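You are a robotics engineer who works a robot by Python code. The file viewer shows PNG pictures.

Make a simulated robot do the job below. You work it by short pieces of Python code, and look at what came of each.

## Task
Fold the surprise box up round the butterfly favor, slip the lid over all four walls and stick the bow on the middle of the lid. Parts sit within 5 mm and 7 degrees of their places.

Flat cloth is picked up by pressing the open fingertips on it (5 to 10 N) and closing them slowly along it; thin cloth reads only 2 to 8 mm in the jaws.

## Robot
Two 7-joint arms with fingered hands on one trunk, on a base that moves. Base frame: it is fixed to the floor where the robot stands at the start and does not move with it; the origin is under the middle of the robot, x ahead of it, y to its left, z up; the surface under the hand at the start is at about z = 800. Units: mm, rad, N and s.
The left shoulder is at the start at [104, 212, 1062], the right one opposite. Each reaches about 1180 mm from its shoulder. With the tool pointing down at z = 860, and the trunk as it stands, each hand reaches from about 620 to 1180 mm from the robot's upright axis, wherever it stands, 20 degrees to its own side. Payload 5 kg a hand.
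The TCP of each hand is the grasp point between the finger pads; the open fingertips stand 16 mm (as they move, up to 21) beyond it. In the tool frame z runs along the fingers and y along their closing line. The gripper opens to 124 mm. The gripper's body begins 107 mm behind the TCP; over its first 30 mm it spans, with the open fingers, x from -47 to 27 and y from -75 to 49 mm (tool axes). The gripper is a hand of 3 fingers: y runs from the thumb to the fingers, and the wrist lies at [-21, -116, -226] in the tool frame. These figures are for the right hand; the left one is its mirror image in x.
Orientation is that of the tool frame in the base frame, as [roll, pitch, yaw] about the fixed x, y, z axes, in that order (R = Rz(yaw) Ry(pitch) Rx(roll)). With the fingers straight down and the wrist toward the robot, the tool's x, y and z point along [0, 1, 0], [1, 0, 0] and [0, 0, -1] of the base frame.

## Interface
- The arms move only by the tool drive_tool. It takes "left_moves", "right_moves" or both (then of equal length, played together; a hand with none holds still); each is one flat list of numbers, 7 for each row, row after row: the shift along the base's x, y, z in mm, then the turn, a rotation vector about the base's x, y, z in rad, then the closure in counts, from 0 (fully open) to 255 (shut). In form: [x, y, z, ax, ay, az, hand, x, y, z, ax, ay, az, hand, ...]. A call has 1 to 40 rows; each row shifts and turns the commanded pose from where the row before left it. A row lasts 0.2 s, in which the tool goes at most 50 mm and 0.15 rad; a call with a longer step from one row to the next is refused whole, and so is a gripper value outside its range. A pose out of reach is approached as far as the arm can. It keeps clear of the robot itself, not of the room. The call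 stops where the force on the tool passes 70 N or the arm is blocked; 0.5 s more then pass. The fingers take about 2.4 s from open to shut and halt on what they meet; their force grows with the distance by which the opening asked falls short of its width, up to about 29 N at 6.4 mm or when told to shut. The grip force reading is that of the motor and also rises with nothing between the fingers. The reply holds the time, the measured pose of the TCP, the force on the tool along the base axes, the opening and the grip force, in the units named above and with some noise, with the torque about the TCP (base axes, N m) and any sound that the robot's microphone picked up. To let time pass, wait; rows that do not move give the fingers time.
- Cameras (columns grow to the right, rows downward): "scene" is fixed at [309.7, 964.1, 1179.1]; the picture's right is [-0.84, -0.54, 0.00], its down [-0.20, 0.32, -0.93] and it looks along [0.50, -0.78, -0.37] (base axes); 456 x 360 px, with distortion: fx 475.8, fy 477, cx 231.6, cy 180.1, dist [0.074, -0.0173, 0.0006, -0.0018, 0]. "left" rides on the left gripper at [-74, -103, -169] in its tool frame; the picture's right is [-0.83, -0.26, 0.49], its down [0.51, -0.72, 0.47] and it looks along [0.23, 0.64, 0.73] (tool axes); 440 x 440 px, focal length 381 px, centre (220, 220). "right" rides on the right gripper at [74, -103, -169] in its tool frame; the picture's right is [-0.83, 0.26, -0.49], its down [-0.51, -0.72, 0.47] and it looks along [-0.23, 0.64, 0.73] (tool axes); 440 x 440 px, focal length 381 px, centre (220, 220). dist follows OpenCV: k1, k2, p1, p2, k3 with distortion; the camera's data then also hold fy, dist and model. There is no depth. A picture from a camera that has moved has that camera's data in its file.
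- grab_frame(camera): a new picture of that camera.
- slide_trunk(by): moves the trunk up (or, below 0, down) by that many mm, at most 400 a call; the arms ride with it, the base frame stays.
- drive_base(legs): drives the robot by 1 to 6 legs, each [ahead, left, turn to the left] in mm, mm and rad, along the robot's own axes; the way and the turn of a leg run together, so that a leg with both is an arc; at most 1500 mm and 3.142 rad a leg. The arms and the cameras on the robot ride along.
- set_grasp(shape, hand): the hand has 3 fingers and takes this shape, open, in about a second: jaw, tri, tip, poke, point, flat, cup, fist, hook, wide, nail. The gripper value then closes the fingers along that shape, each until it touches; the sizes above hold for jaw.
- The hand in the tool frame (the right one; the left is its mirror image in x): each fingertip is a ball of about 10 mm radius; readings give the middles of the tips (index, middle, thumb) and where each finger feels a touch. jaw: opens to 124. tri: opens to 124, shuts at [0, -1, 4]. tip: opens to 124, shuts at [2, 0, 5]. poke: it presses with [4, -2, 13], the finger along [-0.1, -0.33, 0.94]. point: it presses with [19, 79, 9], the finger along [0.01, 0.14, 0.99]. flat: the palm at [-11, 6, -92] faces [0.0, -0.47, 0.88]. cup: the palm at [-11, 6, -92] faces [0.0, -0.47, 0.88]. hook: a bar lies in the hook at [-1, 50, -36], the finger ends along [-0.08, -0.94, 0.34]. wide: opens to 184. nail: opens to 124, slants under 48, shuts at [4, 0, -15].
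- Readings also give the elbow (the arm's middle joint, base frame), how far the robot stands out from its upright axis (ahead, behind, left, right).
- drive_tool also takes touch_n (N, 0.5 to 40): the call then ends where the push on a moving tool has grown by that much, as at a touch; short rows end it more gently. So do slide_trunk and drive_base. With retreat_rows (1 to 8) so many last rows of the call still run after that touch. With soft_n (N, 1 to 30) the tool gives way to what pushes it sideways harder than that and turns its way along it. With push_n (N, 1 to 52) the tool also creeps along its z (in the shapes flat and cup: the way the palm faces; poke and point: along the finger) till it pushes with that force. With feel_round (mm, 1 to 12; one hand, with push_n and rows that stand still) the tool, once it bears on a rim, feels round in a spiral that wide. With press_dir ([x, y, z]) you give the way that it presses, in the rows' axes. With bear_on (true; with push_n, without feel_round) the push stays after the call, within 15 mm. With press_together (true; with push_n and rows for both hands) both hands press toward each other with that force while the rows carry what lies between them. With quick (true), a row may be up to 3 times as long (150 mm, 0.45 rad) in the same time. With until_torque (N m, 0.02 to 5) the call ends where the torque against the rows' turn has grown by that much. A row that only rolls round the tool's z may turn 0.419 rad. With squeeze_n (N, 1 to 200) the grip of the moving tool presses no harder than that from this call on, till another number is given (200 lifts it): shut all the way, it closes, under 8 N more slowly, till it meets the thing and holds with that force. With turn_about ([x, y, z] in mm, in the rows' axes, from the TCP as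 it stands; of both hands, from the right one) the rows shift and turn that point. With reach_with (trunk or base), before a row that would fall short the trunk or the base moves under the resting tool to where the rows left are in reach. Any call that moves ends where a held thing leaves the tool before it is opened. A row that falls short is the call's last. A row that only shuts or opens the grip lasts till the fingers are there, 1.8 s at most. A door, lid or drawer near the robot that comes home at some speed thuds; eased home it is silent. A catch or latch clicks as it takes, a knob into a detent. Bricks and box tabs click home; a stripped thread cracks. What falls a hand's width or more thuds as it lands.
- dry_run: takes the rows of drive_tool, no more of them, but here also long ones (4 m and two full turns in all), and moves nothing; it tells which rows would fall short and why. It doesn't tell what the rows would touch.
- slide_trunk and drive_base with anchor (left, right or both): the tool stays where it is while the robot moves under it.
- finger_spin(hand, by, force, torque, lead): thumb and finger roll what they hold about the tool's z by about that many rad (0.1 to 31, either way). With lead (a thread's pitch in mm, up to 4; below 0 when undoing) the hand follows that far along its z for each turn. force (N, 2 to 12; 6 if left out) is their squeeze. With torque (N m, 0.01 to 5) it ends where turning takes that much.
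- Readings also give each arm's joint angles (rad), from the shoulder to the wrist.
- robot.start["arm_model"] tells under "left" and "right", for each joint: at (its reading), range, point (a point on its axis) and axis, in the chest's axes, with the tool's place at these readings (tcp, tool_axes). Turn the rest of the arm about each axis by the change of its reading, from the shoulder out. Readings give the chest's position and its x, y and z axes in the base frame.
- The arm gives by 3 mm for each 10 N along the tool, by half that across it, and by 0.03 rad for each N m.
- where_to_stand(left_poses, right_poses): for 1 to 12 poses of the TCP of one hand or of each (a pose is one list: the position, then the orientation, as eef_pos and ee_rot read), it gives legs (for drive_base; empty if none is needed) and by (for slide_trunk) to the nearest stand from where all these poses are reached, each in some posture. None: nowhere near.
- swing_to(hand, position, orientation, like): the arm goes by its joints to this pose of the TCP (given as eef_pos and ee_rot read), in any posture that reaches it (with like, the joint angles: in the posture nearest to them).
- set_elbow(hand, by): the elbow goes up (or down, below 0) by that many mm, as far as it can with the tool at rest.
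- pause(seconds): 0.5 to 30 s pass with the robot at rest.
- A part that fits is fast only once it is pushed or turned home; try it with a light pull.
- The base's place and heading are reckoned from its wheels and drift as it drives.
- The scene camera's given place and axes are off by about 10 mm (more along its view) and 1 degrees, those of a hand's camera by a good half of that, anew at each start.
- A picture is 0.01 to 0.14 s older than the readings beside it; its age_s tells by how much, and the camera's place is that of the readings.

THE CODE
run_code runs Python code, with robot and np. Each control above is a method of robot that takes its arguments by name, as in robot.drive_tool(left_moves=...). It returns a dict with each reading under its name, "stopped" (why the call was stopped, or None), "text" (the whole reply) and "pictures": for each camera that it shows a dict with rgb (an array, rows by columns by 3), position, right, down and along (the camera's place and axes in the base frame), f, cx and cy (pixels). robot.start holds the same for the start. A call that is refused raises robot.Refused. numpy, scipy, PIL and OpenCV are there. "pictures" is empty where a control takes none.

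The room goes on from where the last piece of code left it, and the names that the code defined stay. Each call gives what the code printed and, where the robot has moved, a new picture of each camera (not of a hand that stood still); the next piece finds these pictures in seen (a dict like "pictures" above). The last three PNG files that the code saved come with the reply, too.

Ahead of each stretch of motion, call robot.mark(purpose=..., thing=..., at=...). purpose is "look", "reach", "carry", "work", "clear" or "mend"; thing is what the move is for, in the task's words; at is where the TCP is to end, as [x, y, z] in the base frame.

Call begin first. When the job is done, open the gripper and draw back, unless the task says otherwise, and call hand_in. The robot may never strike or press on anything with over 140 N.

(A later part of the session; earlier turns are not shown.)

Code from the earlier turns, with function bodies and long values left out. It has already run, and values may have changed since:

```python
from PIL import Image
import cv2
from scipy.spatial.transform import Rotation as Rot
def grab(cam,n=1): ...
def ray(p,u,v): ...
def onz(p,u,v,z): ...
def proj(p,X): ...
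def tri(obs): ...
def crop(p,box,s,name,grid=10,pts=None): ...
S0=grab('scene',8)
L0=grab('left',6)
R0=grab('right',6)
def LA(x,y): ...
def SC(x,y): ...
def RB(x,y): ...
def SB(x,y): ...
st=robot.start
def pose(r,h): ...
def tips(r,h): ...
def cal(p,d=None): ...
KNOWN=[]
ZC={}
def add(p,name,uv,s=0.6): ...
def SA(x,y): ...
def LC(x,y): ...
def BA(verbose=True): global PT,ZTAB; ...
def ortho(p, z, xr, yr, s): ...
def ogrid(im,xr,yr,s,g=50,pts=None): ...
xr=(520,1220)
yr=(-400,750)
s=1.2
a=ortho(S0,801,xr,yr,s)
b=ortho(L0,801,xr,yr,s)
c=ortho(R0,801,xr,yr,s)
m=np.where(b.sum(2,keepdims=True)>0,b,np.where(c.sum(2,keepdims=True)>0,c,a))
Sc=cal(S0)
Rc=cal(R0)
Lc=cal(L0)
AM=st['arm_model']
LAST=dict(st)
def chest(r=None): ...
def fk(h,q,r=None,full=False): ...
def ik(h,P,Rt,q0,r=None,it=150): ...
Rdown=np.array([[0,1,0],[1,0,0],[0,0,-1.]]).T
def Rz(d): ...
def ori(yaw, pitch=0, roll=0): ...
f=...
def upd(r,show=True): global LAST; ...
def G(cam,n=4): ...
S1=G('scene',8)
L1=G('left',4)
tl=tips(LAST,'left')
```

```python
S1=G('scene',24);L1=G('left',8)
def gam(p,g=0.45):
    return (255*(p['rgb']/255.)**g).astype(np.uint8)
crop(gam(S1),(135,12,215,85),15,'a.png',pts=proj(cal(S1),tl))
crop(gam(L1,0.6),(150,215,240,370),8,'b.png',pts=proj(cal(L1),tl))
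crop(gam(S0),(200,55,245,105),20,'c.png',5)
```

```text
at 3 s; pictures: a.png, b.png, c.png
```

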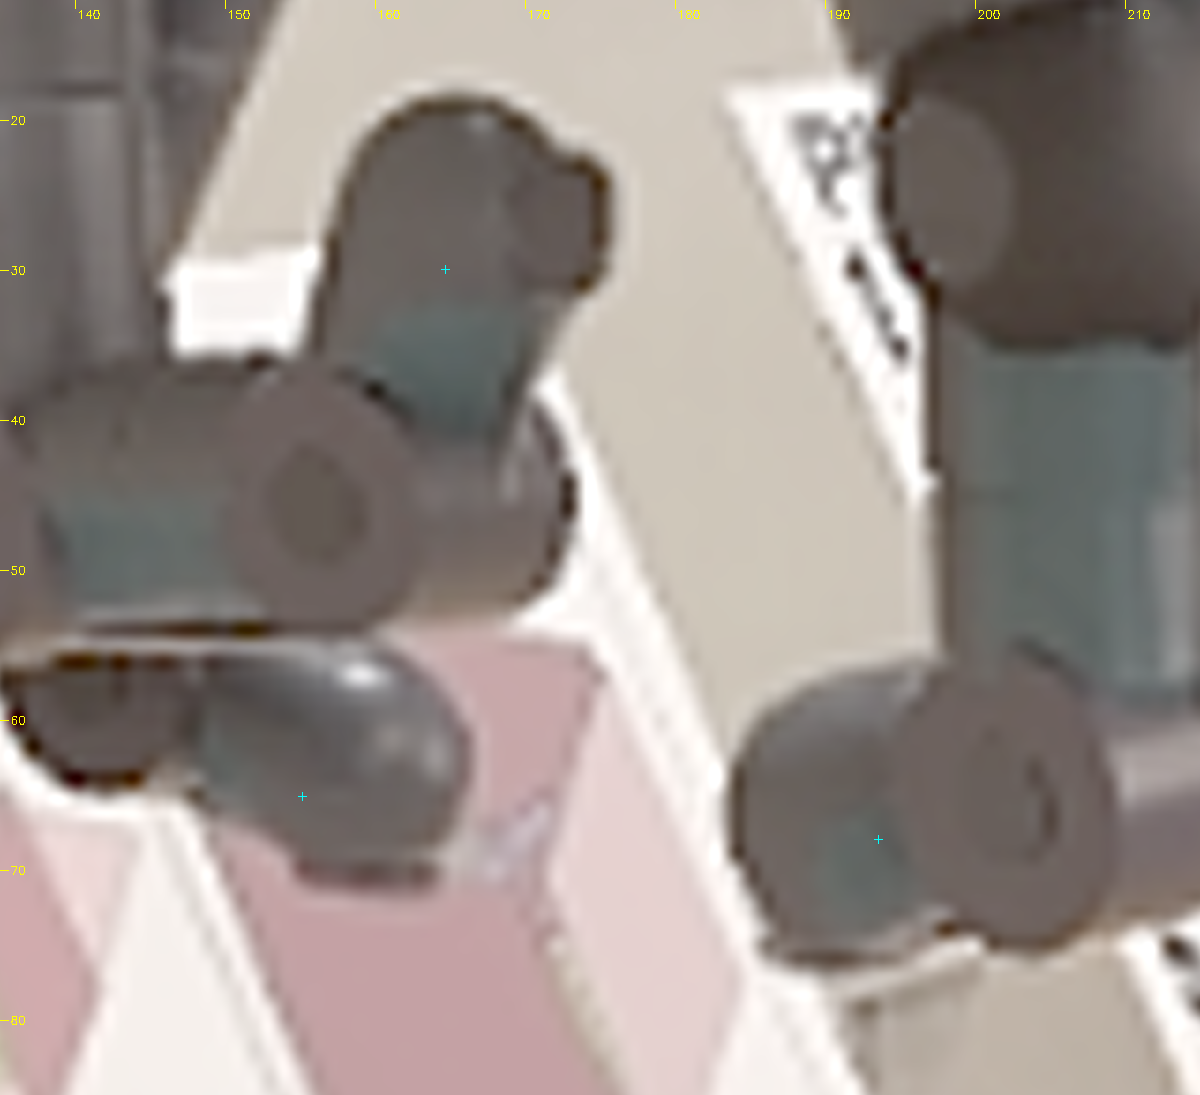

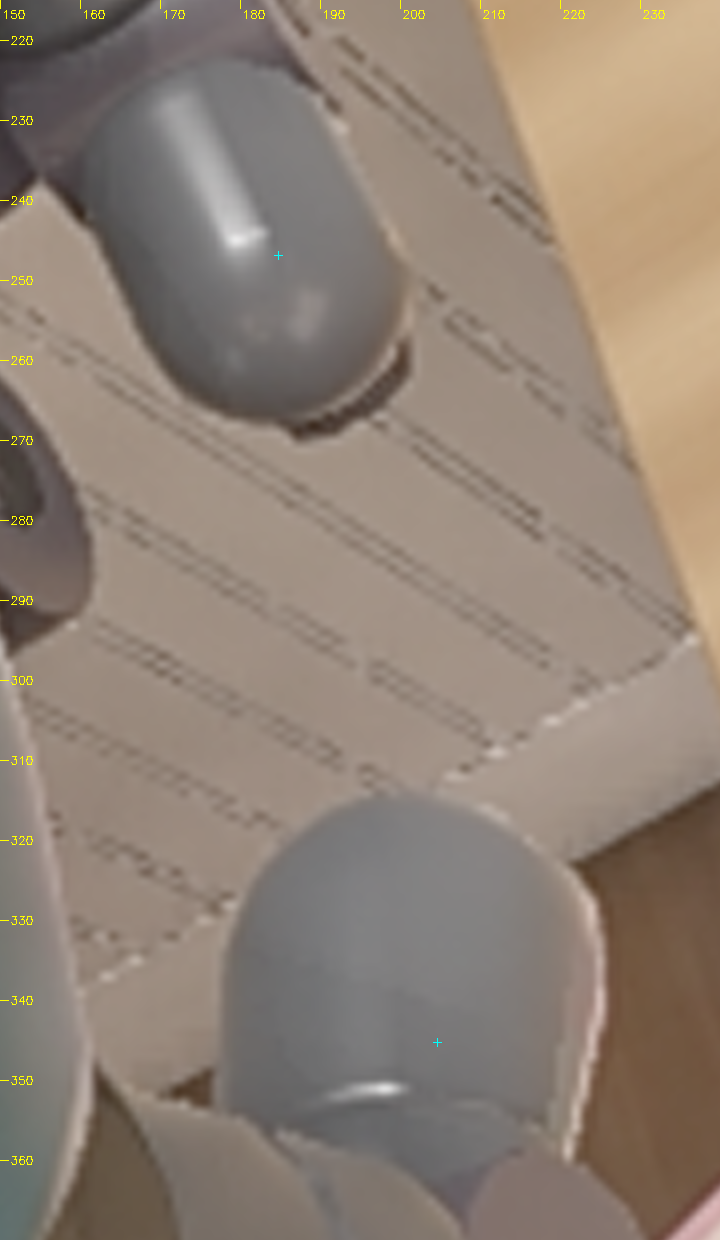

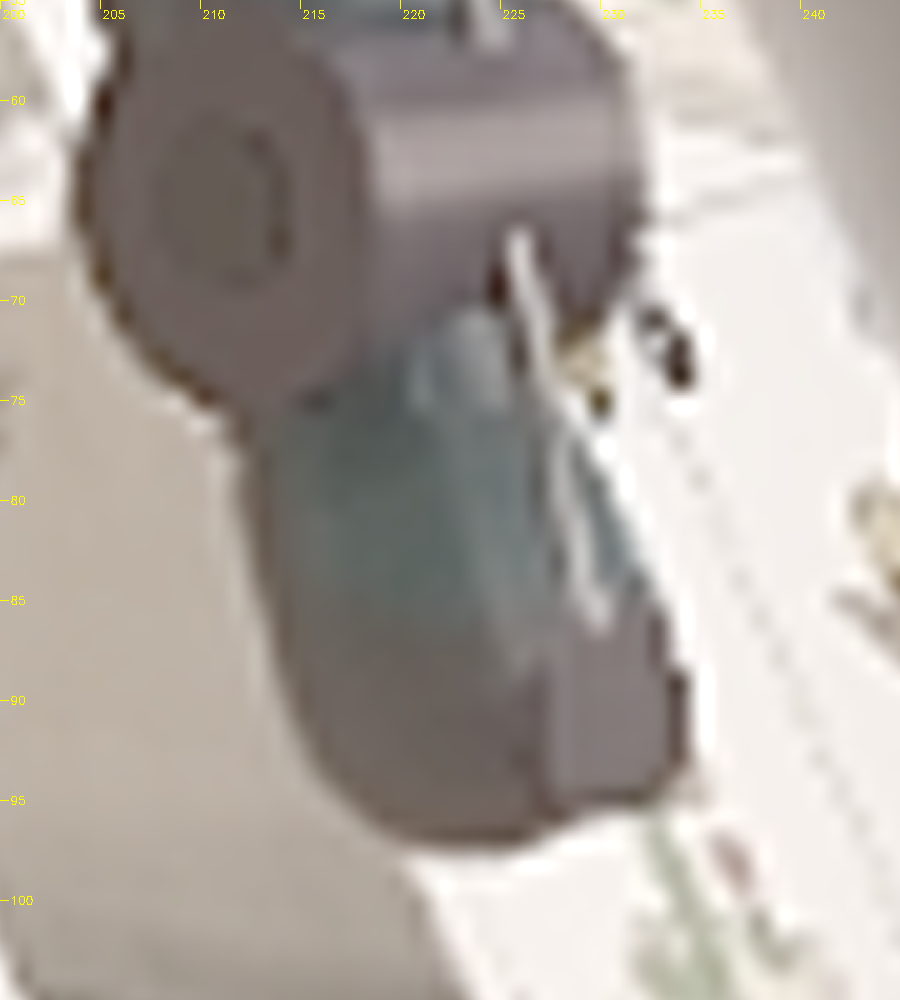

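```python
from scipy.interpolate import PchipInterpolator, CubicSpline
from scipy.spatial.transform import Slerp
GR={'left':170,'right':0}
def cnt(w): return float(np.clip((124-w)/124*255,0,255))
def cur(h): return pose(LAST,h)
def dense(h,wps,start=None,g0=None):
    # wps: list of (pos,R or None,grip or None); a smooth curve through them
    p0,R0_=start or cur(h);g=GR[h] if g0 is None else g0
    P=[np.array(p0,float)];Rs=[R0_];Gs=[g]
    for w in wps:
        P.append(np.array(w[0],float));Rs.append(Rs[-1] if len(w)<2 or w[1] is None else w[1]);Gs.append(Gs[-1] if len(w)<3 or w[2] is None else w[2])
    P=np.array(P);RR=Rot.from_matrix(np.array(Rs))
    d=np.maximum(np.linalg.norm(np.diff(P,axis=0),axis=1),(RR[1:]*RR[:-1].inv()).magnitude()*333);d=np.maximum(d,1e-3)
    t=np.r_[0,np.cumsum(d)];tt=np.linspace(0,t[-1],400)
    pp=PchipInterpolator(t,P)(tt) if len(t)>2 else P[0]+np.outer(tt/t[-1],P[1]-P[0])
    rr=Slerp(t,RR)(np.clip(tt,0,t[-1]));gg=np.interp(tt,t,Gs)
    s=np.r_[0,np.cumsum(np.maximum(np.linalg.norm(np.diff(pp,axis=0),axis=1),(rr[1:]*rr[:-1].inv()).magnitude()*333)+1e-9)]
    return s,pp,rr,gg
def prof(n,ease=True):
    k=np.arange(n)+0.5
    v=np.minimum(1,np.minimum(k/2.0,(n-k)/2.5)) if ease else np.ones(n)
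    return np.r_[0,np.cumsum(v)/v.sum()]
def nrows(L,step,ease=True):
    n=1
    while np.diff(prof(n,ease)).max()*L>step: n+=1
    return n
def sample(D,n,ease=True):
    s,pp,rr,gg=D;u=np.clip(prof(n,ease)*s[-1],0,s[-1])
    P=np.stack([np.interp(u,s,pp[:,i]) for i in range(3)],1);R=Slerp(s,rr)(u);g=np.interp(u,s,gg)
    return np.c_[np.diff(P,axis=0),(R[1:]*R[:-1].inv()).as_rotvec(),np.round(g[1:])]
def plan(left=None,right=None,step=40,ease=True,nmin=1):
    D={h:dense(h,w) for h,w in(('left',left),('right',right)) if w}
    n=max([nrows(d[0][-1],step,ease) for d in D.values()]+[nmin])
    return {h+'_moves':sample(d,n,ease) for h,d in D.items()}
def flat(m): return {k:[float(x) for x in np.ravel(v)] for k,v in m.items()}
def brief(r,hs=('left','right')):
    print('t',r.get('time_s'),'stopped',r['stopped'])
    for h in hs:
        print(h,r[h+'_eef_pos'],r[h+'_ee_rot'],'F',r.get(h+'_mean force',r[h+'_wrist_force']),'M',r[h+'_moment'],'w',r[h+'_gripper_width'],r[h+'_gripper_force'],'\n   q',r[h+'_joint angles'],'elb',r[h+'_elbow'],'tips',r[h+'_fingertips'])
    known=('time_s','eef_pos','ee_rot','wrist_force','mean force','moment','gripper_width','gripper_force','_shape','fingertips','joint angles','elbow','trunk travel','robot x','stands out','chest ','joints allow')
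    for l in r['text'].split('\n'):
        if not any(k in l.split(':')[0] for k in known): print('  >>',l)
def run(m,show=True,**kw):
    r=upd(robot.drive_tool(**flat(m),**kw),False)
    for k,v in m.items(): GR[k[:-6]]=float(np.array(v).reshape(-1,7)[-1,6])
    if show: brief(r,[k[:-6] for k in m])
    return r
def go(left=None,right=None,step=40,ease=True,nmin=1,show=True,**kw): return run(plan(left,right,step,ease,nmin),show,**kw)
def dry(left=None,right=None,step=48):
    m=plan(left,right,step,False)
    if len(list(m.values())[0])>40:
        D={h:dense(h,w) for h,w in(('left',left),('right',right)) if w};m={h+'_moves':sample(d,40,False) for h,d in D.items()}
    print(robot.dry_run(**flat(m))['text'])
for yaw in (17,30,45):
    print(yaw)
    dry(right=[([745,50,960],ori(30)),([817,153,900],ori(yaw+20)),([817,153,815],),([817,153,860],),([744,498,860],ori(yaw)),([744,498,816],)],left=[([590,620,1040],)])
# where would the favor appear on the way in?
CAMT={}
for h,p,r_ in(('left',L0,st),('right',R0,st)):
    P_,R_=pose(r_,h);CAMT[h]=(R_.T@(p['position']-P_),R_.T@np.stack([p['right'],p['down'],p['along']],1))
def vcam(h,P,R):
    t,A=CAMT[h];A=R@A
    return cal(dict(cam=h,position=np.array(P)+R@t,right=A[:,0],down=A[:,1],along=A[:,2],f=380.8,cx=220.,cy=220.))
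for P,y in(([745,50,960],30),([770,85,930],40),([790,115,915],45),([817,153,900],50)):
    print(P,proj(vcam('right',P,ori(y)),[[817,153,801],[817,153,860],[786,25,843]]).ravel())
```

```text
17
right hand would fall short: row 18 (row 18: joint 2 at its end (1 is at the shoulder); short by 4.0 mm and 0.0 rad; the last pose is in reach with the trunk moved by -50.0 mm; with reach_with the robot looks for a place from which the rows are in reach)
left fingertips at the last pose, as now bent (base frame): [[619.0, 617.0, 1054.0], [586.0, 634.0, 1097.0], [560.0, 618.0, 1056.0]]
right fingertips at the last pose, as now bent (base frame): [[809.0, 527.0, 812.0], [817.0, 504.0, 811.0], [674.0, 477.0, 814.0]]
30
every row is in reach
left fingertips at the last pose, as now bent (base frame): [[619.0, 617.0, 1054.0], [586.0, 634.0, 1097.0], [560.0, 618.0, 1056.0]]
right fingertips at the last pose, as now bent (base frame): [[801.0, 541.0, 812.0], [814.0, 520.0, 811.0], [681.0, 462.0, 814.0]]
45
every row is in reach
left fingertips at the last pose, as now bent (base frame): [[619.0, 616.0, 1053.0], [586.0, 633.0, 1096.0], [560.0, 617.0, 1055.0]]
right fingertips at the last pose, as now bent (base frame): [[788.0, 554.0, 813.0], [806.0, 537.0, 812.0], [693.0, 447.0, 814.0]]
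[745, 50, 960] [139.58 219.21 161.82 188.08 214.98 333.17]
[770, 85, 930] [166.33 248.5  195.1  217.83 233.6  396.21]
[790, 115, 915] [173.82 280.88 206.87 252.1  236.88 464.1 ]
[817, 153, 900] [170.02 331.03 207.79 306.85 224.63 582.71]
at 3 s; pictures: scene
```

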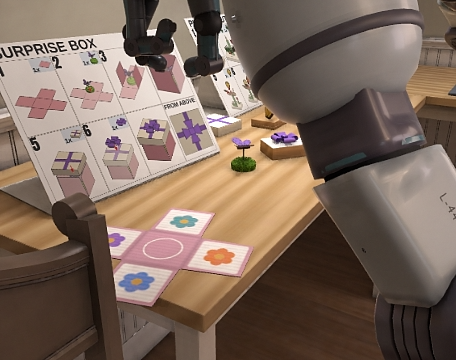

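```python
robot.mark(purpose='reach',thing='butterfly favor',at=[817,153,815])
r=go(right=[([780,100,925],ori(45),cnt(86))],step=45)
R2=G('right',5);S2=G('scene',8)
crop(R2,(90,170,290,400),5.5,'a.png',pts=proj(cal(R2),[[817,153,801],[817,153,850],PT['bow']]))
```

```text
t 5.5 stopped None
right [778.6, 102.1, 925.3] [-3.14, -0.004, 2.355] F [0.1, 0.1, -0.4] M [0.01, 0.01, 0.0] w 84.6 0.0 
   q [2.066, 0.429, -1.18, 1.73, 1.194, -1.332, 0.457] elb [548.1, -381.0, 1004.8] tips [[9.8, 51.9, 4.5], [-15.3, 53.3, 5.2], [0.2, -53.4, 4.3]]
at 6 s; pictures: scene, right, a.png
```

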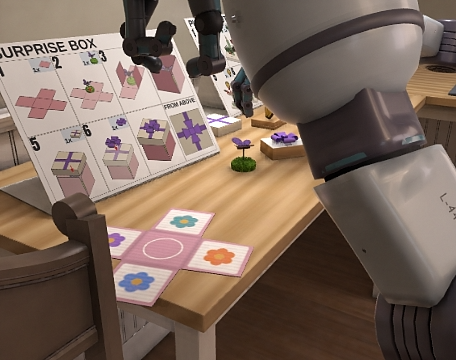

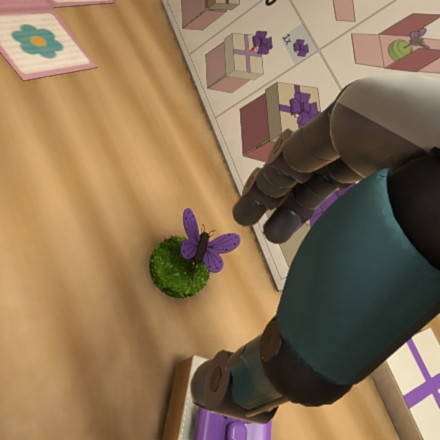

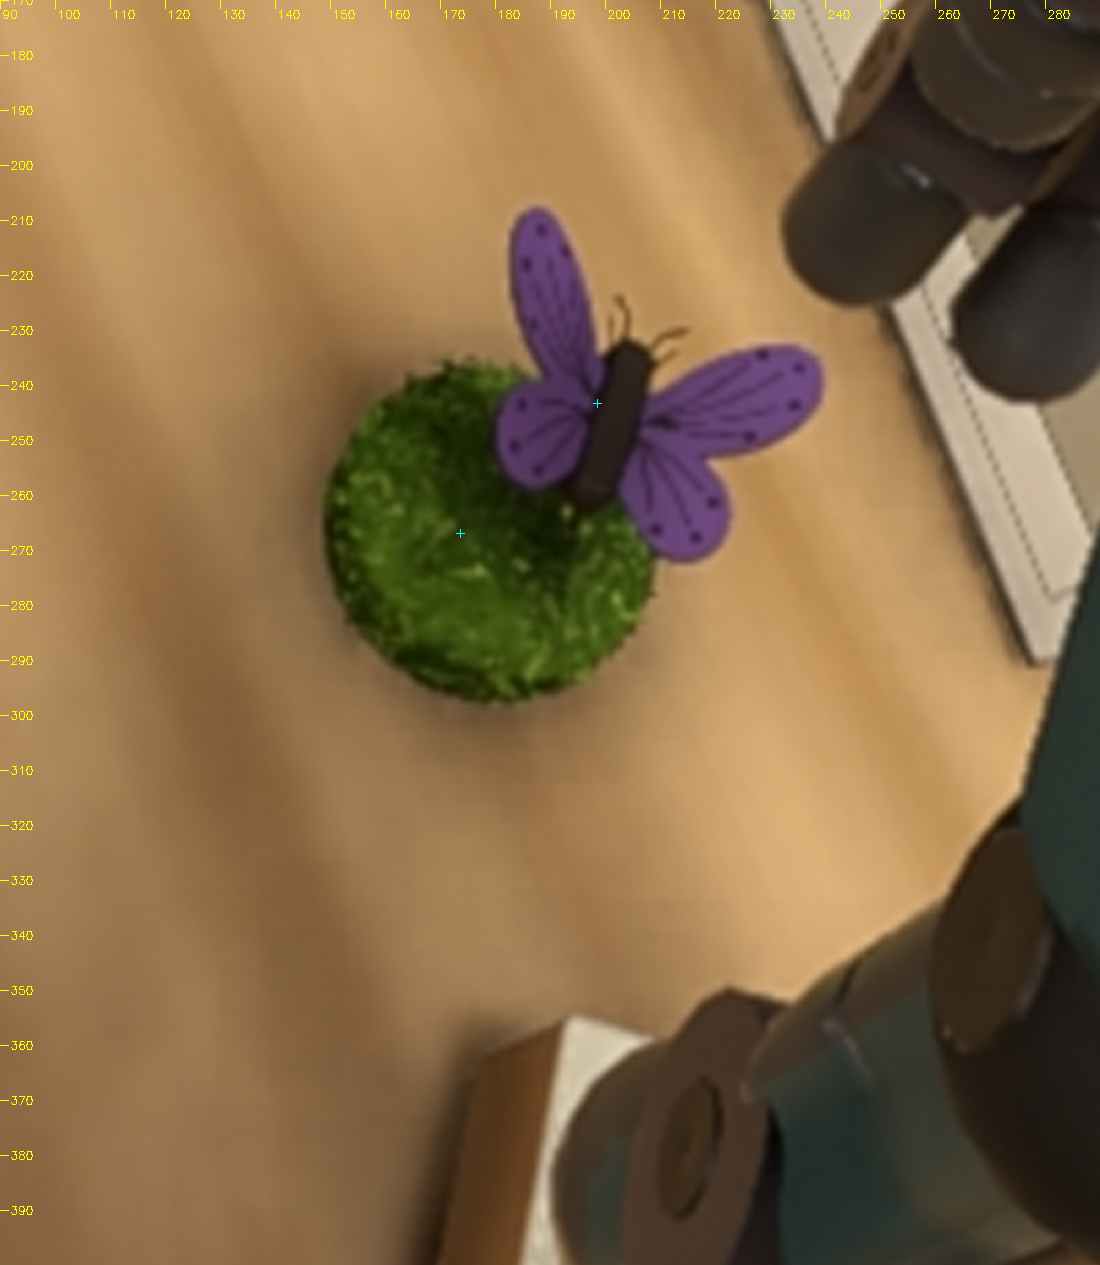

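```python
names=['teal','teal_far','in_teal_orange','sh_b1','sh_b2','sh_x1','sh_x2','sheetR','blk_left','blk_left_b','lid_c']
pp=proj(cal(R2),[PT[n] for n in names]);print(dict(zip(names,pp.round(1).tolist())))
crop(R2,(0,0,130,100),9,'a.png',pts=pp)
crop(R2,(150,0,350,140),6,'b.png',pts=pp)
crop(R2,(340,300,440,440),7,'c.png',pts=pp)
```

```text
{'teal': [37.1, 38.9], 'teal_far': [95.8, 64.4], 'in_teal_orange': [-35.4, 8.9], 'sh_b1': [188.7, 53.9], 'sh_b2': [214.4, 117.5], 'sh_x1': [281.3, -14.6], 'sh_x2': [317.5, 50.0], 'sheetR': [274.1, 290.1], 'blk_left': [189.3, 354.4], 'blk_left_b': [173.8, 362.9], 'lid_c': [427.4, 385.3]}
at 6 s; pictures: a.png, b.png, c.png
```

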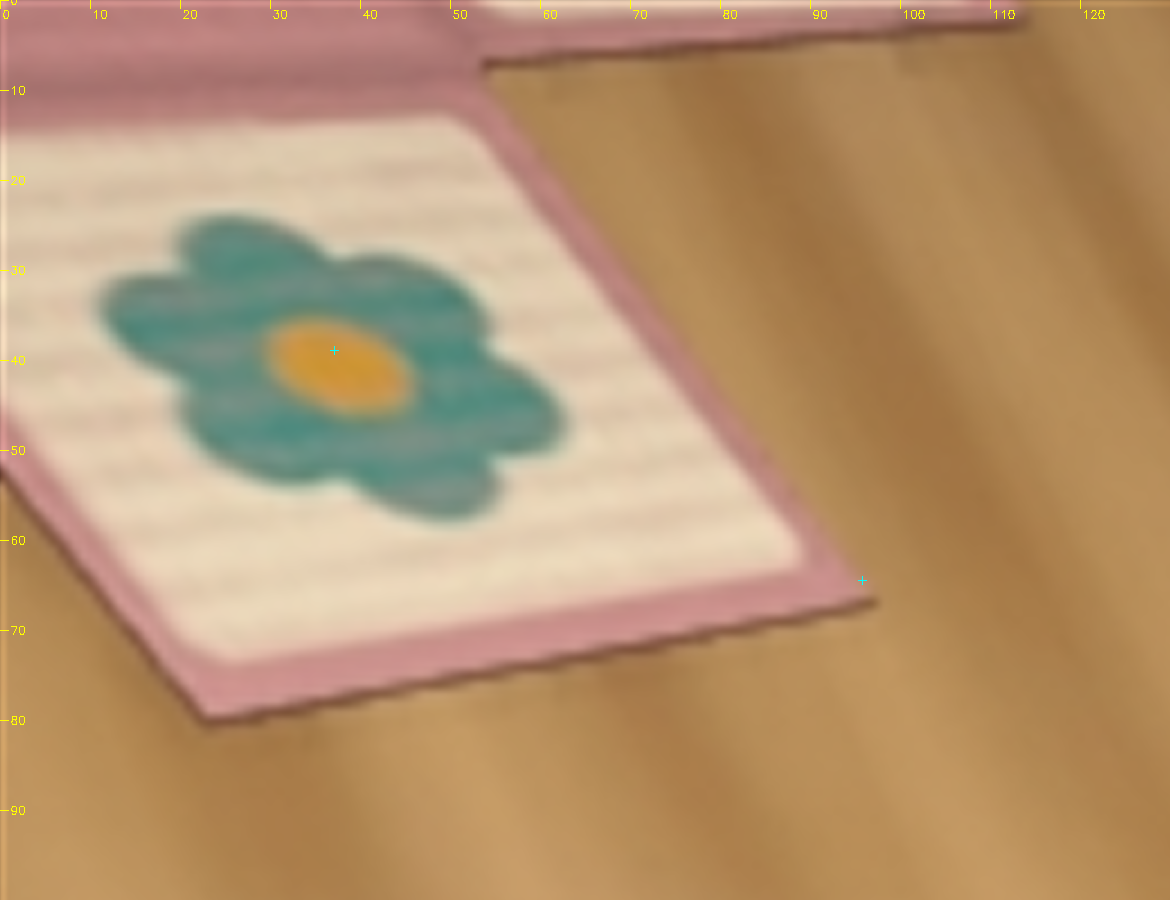

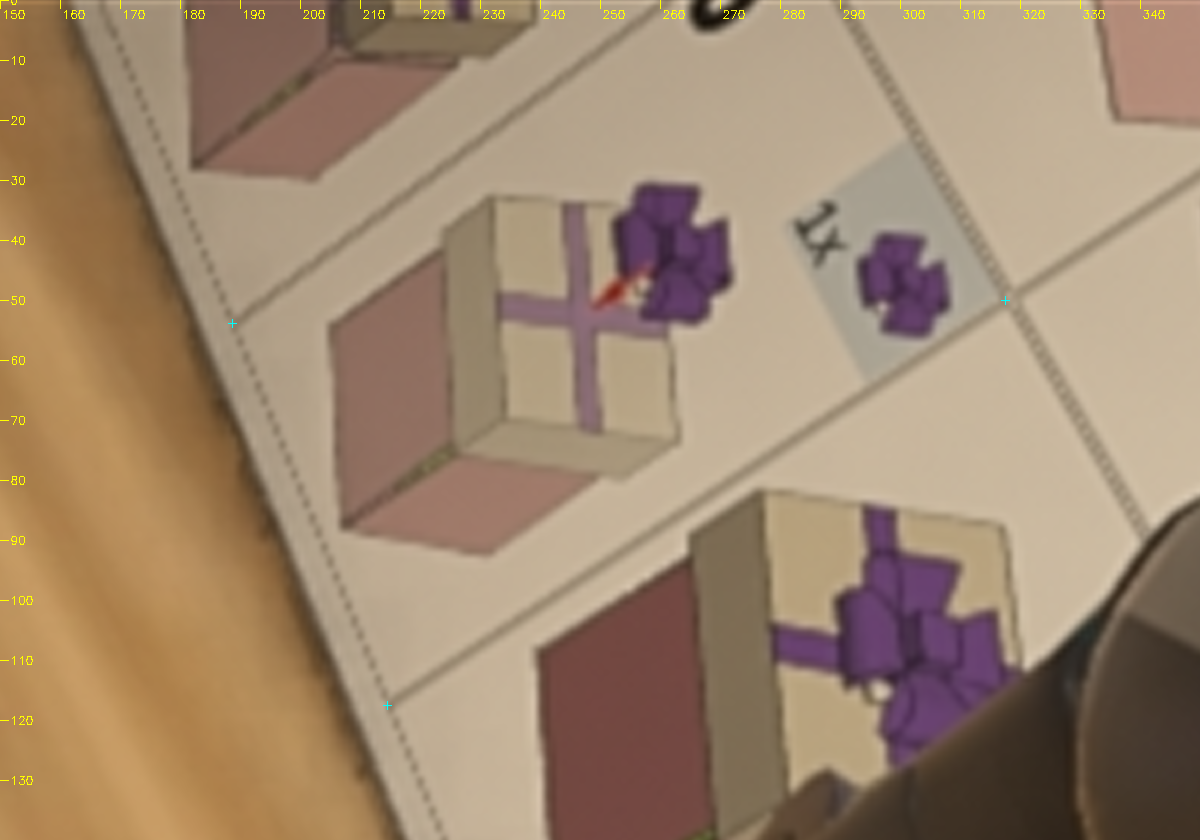

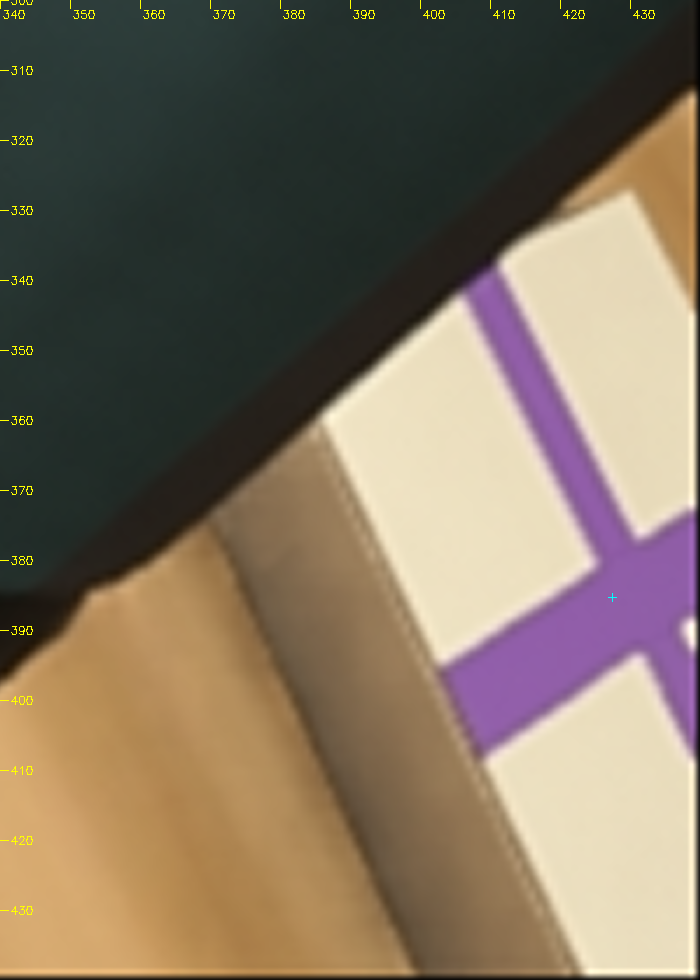

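```python
def C_(x0,y0,s): return lambda x,y:(x0+x/s,y0+y/s)
A=C_(0,0,9);B=C_(150,0,6);Cc=C_(340,300,7);Fv=C_(90,170,5.5)
add(R2,'teal',A(339,367),.4);add(R2,'teal_far',A(874,597),.7);add(R2,'teal2',A(207,717),.7);add(S0,'teal2',SC(874,123),.7);ZC['teal2']=1.5
add(R2,'sh_b1',B(233,321));add(R2,'sh_b2',B(391,704));add(R2,'sh_x2',B(1012,296))
add(R2,'lid_c',Cc(640,597),.5);add(R2,'lid_farleft',Cc(631,190));add(R0,'lid_farleft',RB(1087,87))
add(R2,'sheetR',Fv(1036,662),.8);add(R2,'blk_left',Fv(572,1016),.7);add(R2,'blk_left_b',Fv(484,1056),1.)
add(R2,'sh_p6',B(343,528));add(L0,'sh_p6',LC(1055,627));add(S0,'sh_p6',SA(802,952))
add(R2,'sh_p6l',B(329,325));add(L0,'sh_p6l',LC(893,657));add(S0,'sh_p6l',SA(671,952))
add(R2,'sh_p5',B(192,168));add(L0,'sh_p5',LC(741,784))
add(R2,'sh_p7',B(538,650));add(L0,'sh_p7',LC(1187,462));add(S0,'sh_p7',SA(886,837))
KNOWN=[(k[0],k[1],k[2],k[3],3. if k[0]['cam']=='scene' else 5.) for k in KNOWN]
BA()
Rc=cal(R2);Sc=cal(S0)
print('body',tri([(Rc,*Fv(611,424)),(Sc,*SB(531,470))]))
bz=tri([(Rc,*Fv(611,424)),(Sc,*SB(531,470))])[0]
h_=onz(Rc,*Fv(630,355),bz[2]);t_=onz(Rc,*Fv(591,494),bz[2]);print(h_,t_,np.degrees(np.arctan2(*(h_-t_)[1::-1])))
for z in (803,807,811): print(z,onz(Rc,*Fv(490,533),z))
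th=np.radians(np.arange(0,360,15))
ring=lambda c,r,z:np.c_[c[0]+r*np.cos(th),c[1]+r*np.sin(th),np.full(len(th),z)]
crop(R2,(135,195,255,310),9,'a.png',pts=proj(Rc,np.r_[ring(bz,26,801),ring(bz,26,813)]))
crop(S2,(220,125,270,180),16,'b.png',pts=proj(Sc,np.r_[ring(bz,26,801),ring(bz,26,813)]))
```

```text
scene [-8.98 -0.19 15.03] [-1.16 -0.64  0.07]
left [ 4.04 -1.66  3.99] [ 0.04 -0.63 -0.39]
right [-7.38  6.05  4.08] [-0.36  0.05  0.51]
table 800.6 1.6 rms 0.30070975845872
blk_far [844.71  39.76 827.42] [2.43 1.87 2.29]
blk_left [789.17  81.03 828.25] [2.04 1.57 2.21]
blk_left_b [788.82  80.86 800.7 ] [1.81 1.62 1.68]
blue [721.5  581.86 802.23] [2.09 2.16 1.61]
blue_near [669.98 609.79 802.19] [2.32 2.34 1.66]
bow [789.56  25.37 841.69] [2.24 1.73 2.3 ]
in_blue_orange [691.72 527.93 802.2 ] [2.04 2.04 1.68]
in_blue_purple [776.68 553.95 802.22] [2.22 2.28 1.68]
in_teal_orange [717.76 442.85 802.08] [1.85 1.84 1.69]
lid_c [1025.3   -43.81  825.56] [3.62 2.72 2.41]
lid_farleft [1080.07   -0.97  824.88] [6.54 2.7  4.26]
lid_farright [1069.64  -97.25  824.62] [4.2  3.12 2.74]
lid_nearleft [983.86   9.79 824.47] [3.21 2.41 2.42]
lid_nearleft_b [984.71   9.7  800.61] [2.94 2.46 1.7 ]
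lid_nearright [975.04 -87.35 823.81] [3.61 2.72 2.67]
lid_nearright_b [973.49 -86.55 800.59] [3.15 2.7  1.7 ]
orange [664.   472.68 802.13] [1.79 1.71 1.66]
purple [830.9  524.29 802.34] [2.08 2.15 1.64]
ring [746.82 498.39 801.86] [1.86 1.87 1.64]
sh_a1 [968.63 109.14 898.48] [2.81 2.16 2.1 ]
sh_a2 [924.85 114.34 820.05] [2.7  2.11 2.35]
sh_a3 [932.75 203.39 821.75] [2.49 2.12 2.18]
sh_b1 [948.31 410.73 812.46] [2.24 2.21 1.85]
sh_b2 [938.43 310.19 812.16] [2.16 2.02 1.82]
sh_c1 [1051.41  495.77  975.11] [3.16 2.59 2.1 ]
sh_c2 [1035.76  406.83  965.56] [3.14 2.4  2.1 ]
sh_p5 [954.71 451.24 816.8 ] [2.47 2.41 2.07]
sh_p6 [944.77 350.99 816.16] [2.19 2.09 1.82]
sh_p6l [956.46 394.13 828.43] [2.24 2.18 1.81]
sh_p7 [952.87 300.96 838.11] [2.18 2.03 1.77]
sh_x1 [1012.56  403.07  926.17] [2.93 2.34 2.1 ]
sh_x2 [1003.29  303.42  925.66] [2.28 2.13 1.7 ]
sheetR [916.49 102.6  800.92] [2.28 1.94 1.69]
teal [773.6  415.1  801.98] [1.67 1.71 1.61]
teal2 [747.41 362.37 802.03] [1.64 1.79 1.64]
teal_far [825.07 387.22 801.87] [1.85 1.86 1.65]
body (array([821.1 , 152.29, 845.18]), [0.5, 0.5])
[829.93 162.03 845.18] [813.69 143.33 845.18] 49.024526961943664
803 [821.59 152.94 803.  ]
807 [819.18 151.9  807.  ]
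811 [816.77 150.86 811.  ]
at 6 s; pictures: a.png, b.png
```

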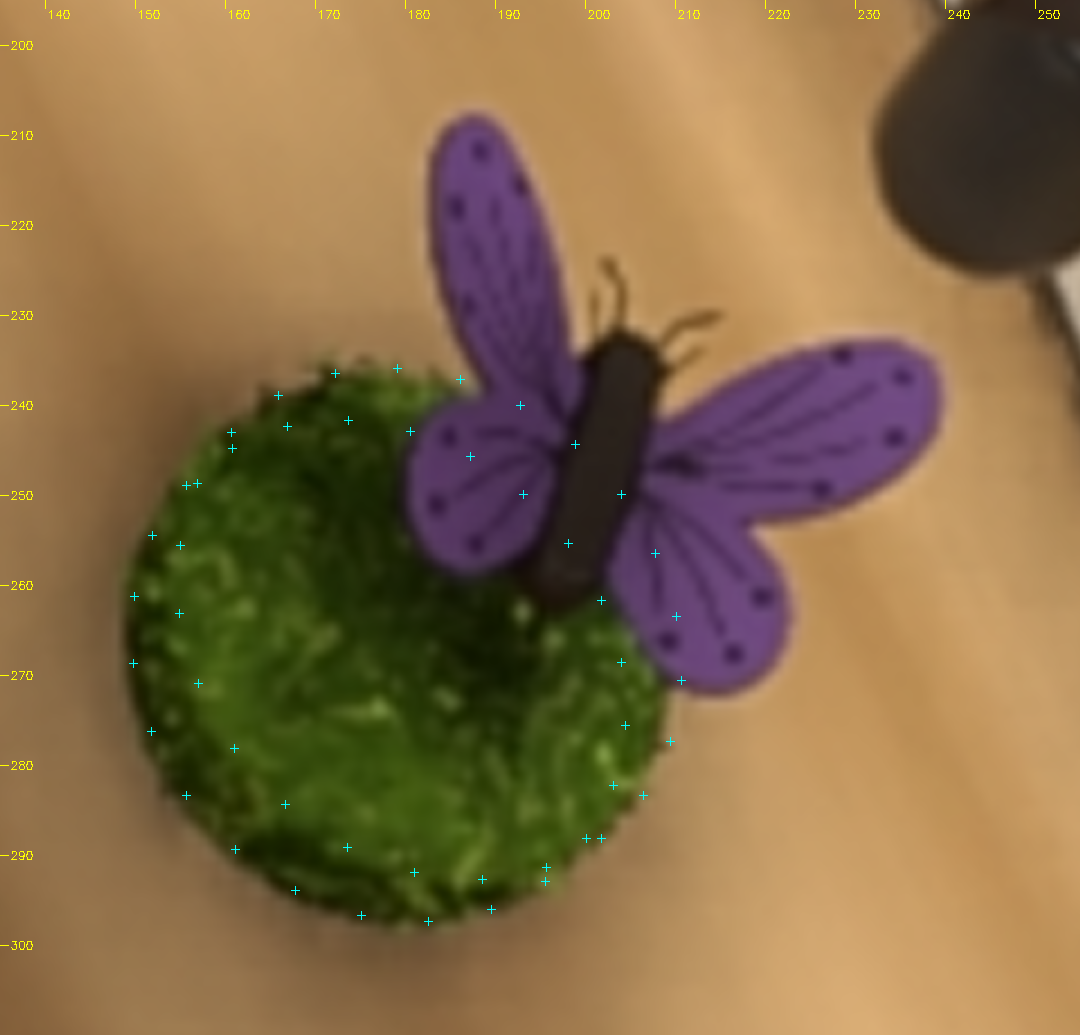

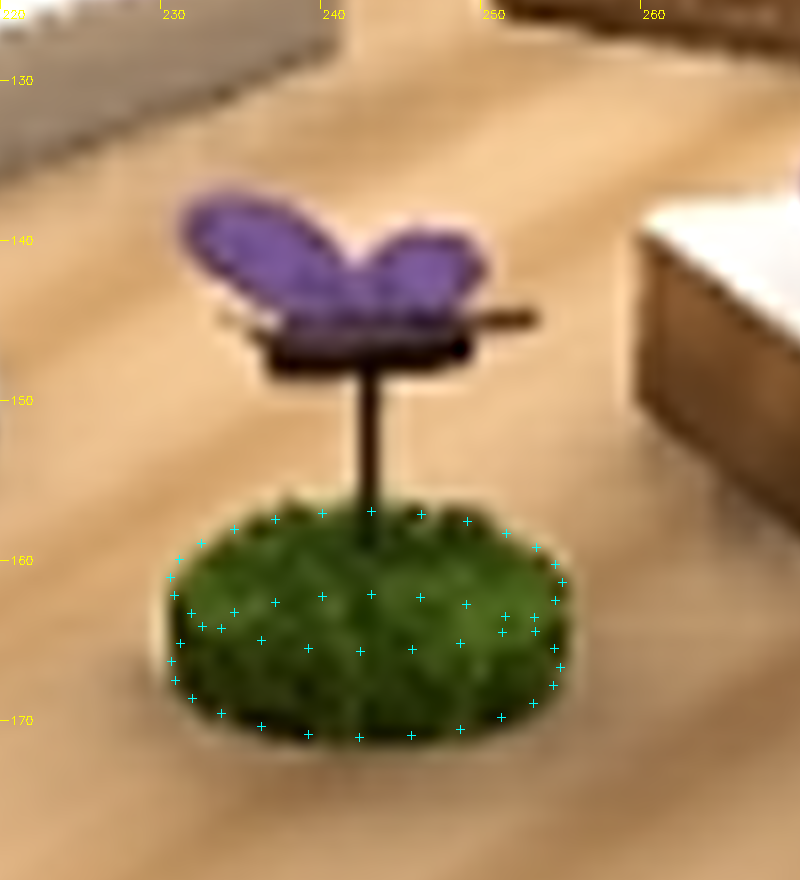

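```python
FAV=np.array([820.6,152.3,0]);Rg=ori(66)
Pg=FAV-Rg@np.array([-2.8,1,0])
print(Pg)
r=go(right=[([Pg[0]-2,Pg[1]-2,885],ori(64),cnt(76)),([Pg[0],Pg[1],826],Rg,cnt(74))],step=30)
p,R=cur('right')
r=go(right=[([Pg[0],Pg[1],811],Rg)],step=2.5,ease=False,touch_n=2.5)
R3=G('right',4)
crop(R3,(130,170,350,400),5,'a.png')
```

```text
[817.64 152.53   0.  ]
t 7.7 stopped None
right [818.6, 150.3, 826.6] [3.14, 0.004, 2.721] F [0.7, 0.5, -0.2] M [-0.01, -0.01, 0.0] w 73.7 0.0 
   q [1.963, 0.316, -1.213, 1.475, 1.335, -1.168, -0.073] elb [557.6, -329.9, 955.0] tips [[7.3, 47.5, 4.8], [-15.7, 47.1, 4.5], [0.2, -48.4, 4.2]]
t 9.6 stopped stopped in row 7 (right hand): the force on the tool changed by as much as was asked; the commanded pose now lies on the row's line, as far along as the tool got
right [817.9, 152.6, 815.3] [3.14, 0.001, 2.719] F [0.4, 1.1, -0.1] M [0.0, -0.06, 0.0] w 74.0 0.1 
   q [1.951, 0.312, -1.216, 1.475, 1.323, -1.159, -0.073] elb [556.3, -324.6, 946.9] tips [[7.3, 47.5, 4.8], [-15.7, 47.1, 4.5], [0.0, -48.0, 3.7]]
  >> right_touch: [-, [-10.0, 46.1, 15.6], -]
  >> stopped in row 7 (right hand): the force on the tool changed by as much as was asked; the commanded pose now lies on the row's line, as far along as the tool got
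at 10 s; pictures: scene, right, a.png
```

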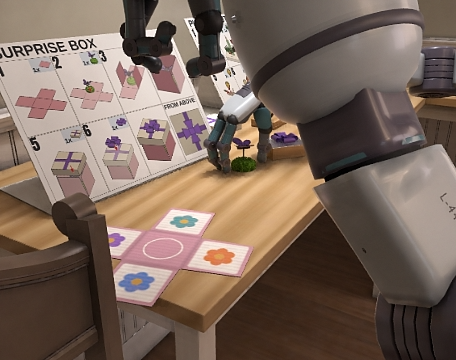

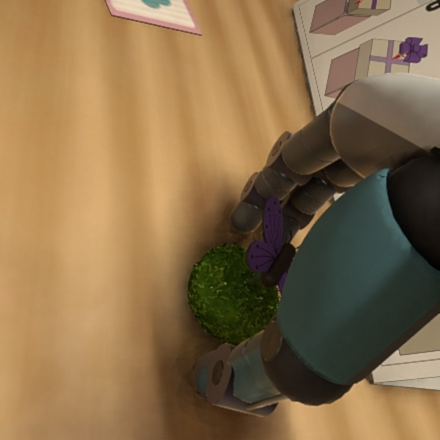

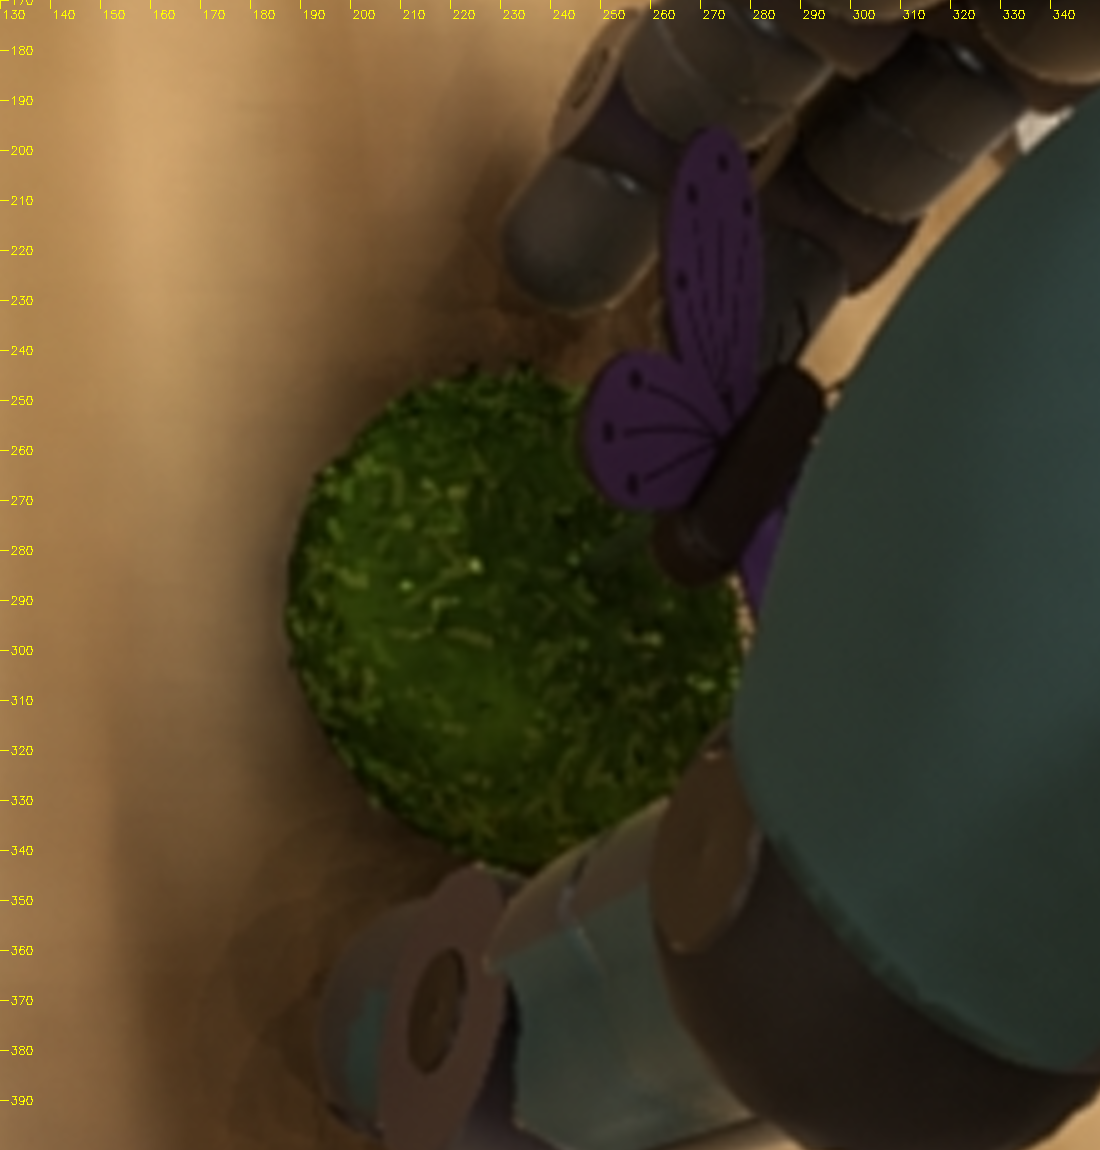

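```python
r=run({'right_moves':[[0,0,0.7,0,0,0,GR['right']],[0,0,0,0,0,0,255]]},squeeze_n=6)
R4=G('right',4)
crop(R4,(130,170,350,400),5,'a.png')
```

```text
t 10.9 stopped None
right [817.8, 152.1, 815.3] [3.141, 0.001, 2.719] F [0.1, 0.3, 0.9] M [0.03, -0.01, -0.01] w 49.7 0.1 
   q [1.95, 0.314, -1.216, 1.475, 1.323, -1.159, -0.073] elb [556.3, -324.6, 946.9] tips [[8.5, 33.1, 5.0], [-15.3, 32.8, 4.4], [0.1, -37.2, 4.1]]
  >> right_touch: [[6.9, 25.4, 5.9], -, [-0.9, -26.7, 4.0]]
at 11 s; pictures: scene, right, a.png
```

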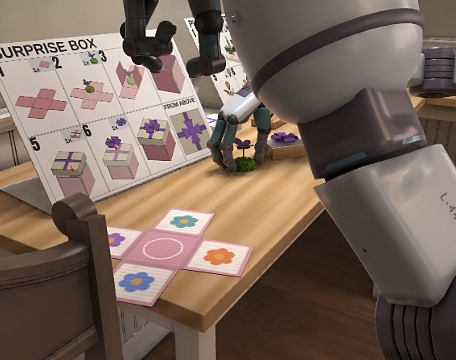

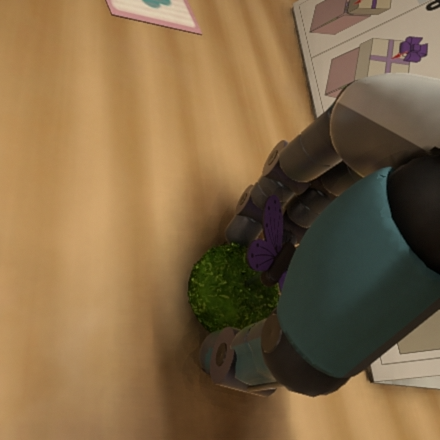

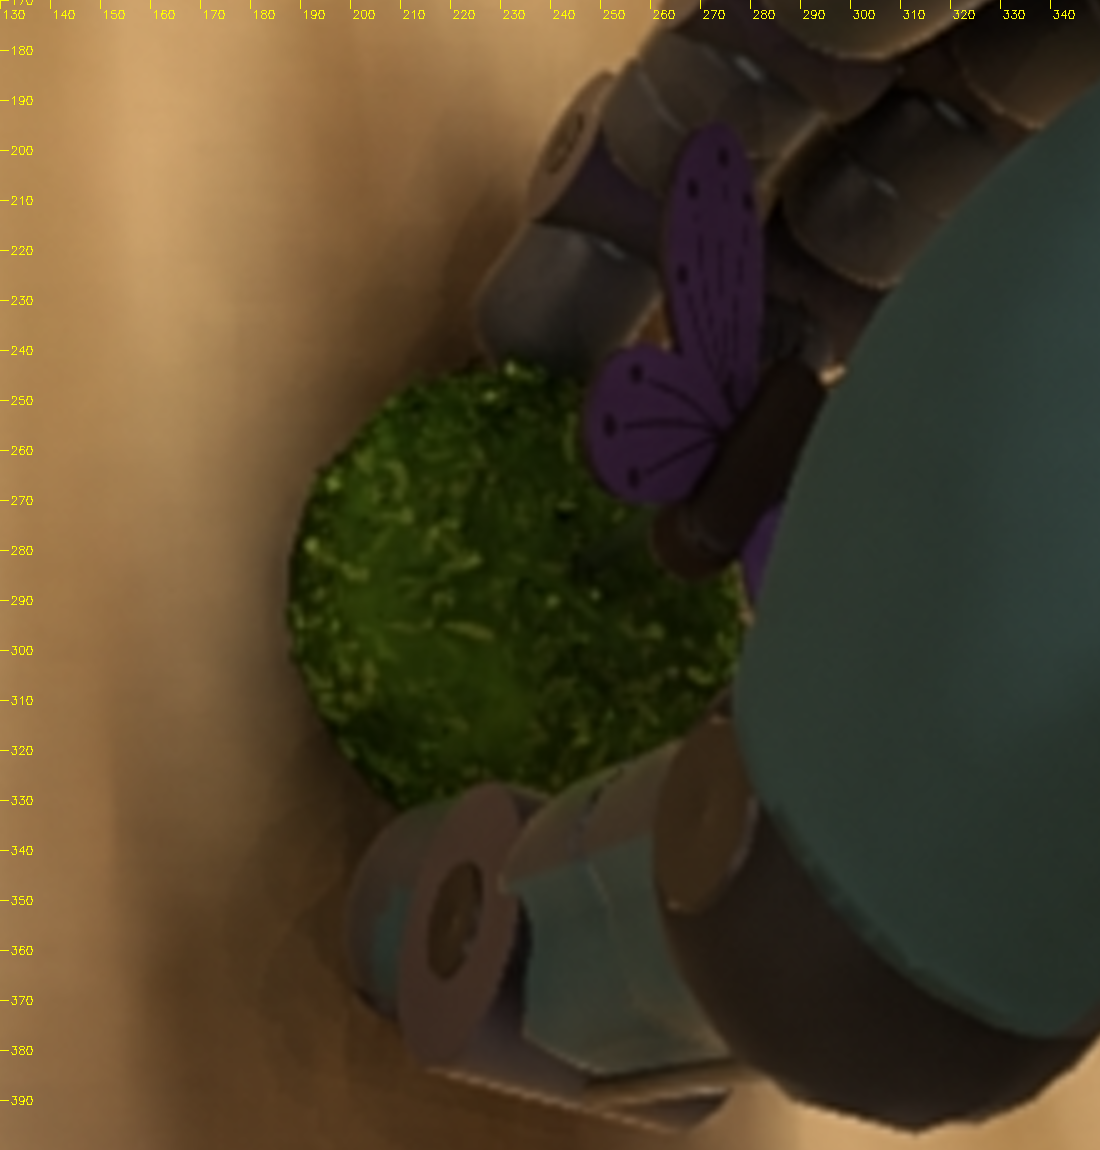

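```python
r=run({'right_moves':[[0,0,0,0,0,0,255]]*3})
if r['right_gripper_force']>2:
    robot.mark(purpose='carry',thing='butterfly favor',at=[747,498,817])
    p,R=cur('right')
    r=go(right=[(p+[-3,12,30],)],step=12)
R5=G('right',4)
crop(R5,(130,170,350,400),5,'a.png')
```

```text
t 11.7 stopped None
right [817.9, 150.8, 816.5] [3.141, 0.001, 2.719] F [0.15, -0.44, 0.8] M [0.0, 0.02, -0.01] w 45.7 5.5 
   q [1.951, 0.314, -1.216, 1.475, 1.323, -1.161, -0.073] elb [556.3, -324.6, 946.9] tips [[8.8, 31.3, 5.1], [-15.2, 30.1, 5.8], [-0.4, -35.1, 3.7]]
  >> right_touch: [[6.3, 24.4, 5.0], [-12.2, 22.0, 4.7], [-0.8, -28.4, 6.6]]
t 13.1 stopped None
right [814.1, 164.6, 844.5] [3.141, 0.001, 2.719] F [-0.9, 1.1, 0.2] M [0.0, 0.04, 0.01] w 45.5 5.9 
   q [1.981, 0.291, -1.201, 1.473, 1.33, -1.192, -0.049] elb [562.6, -317.2, 964.0] tips [[8.8, 31.3, 5.1], [-15.2, 30.1, 5.8], [-0.4, -35.1, 3.7]]
  >> right_touch: [[6.4, 23.9, 6.1], [-11.3, 22.5, 4.9], [-0.6, -27.2, 3.4]]
at 13 s; pictures: scene, right, a.png
```

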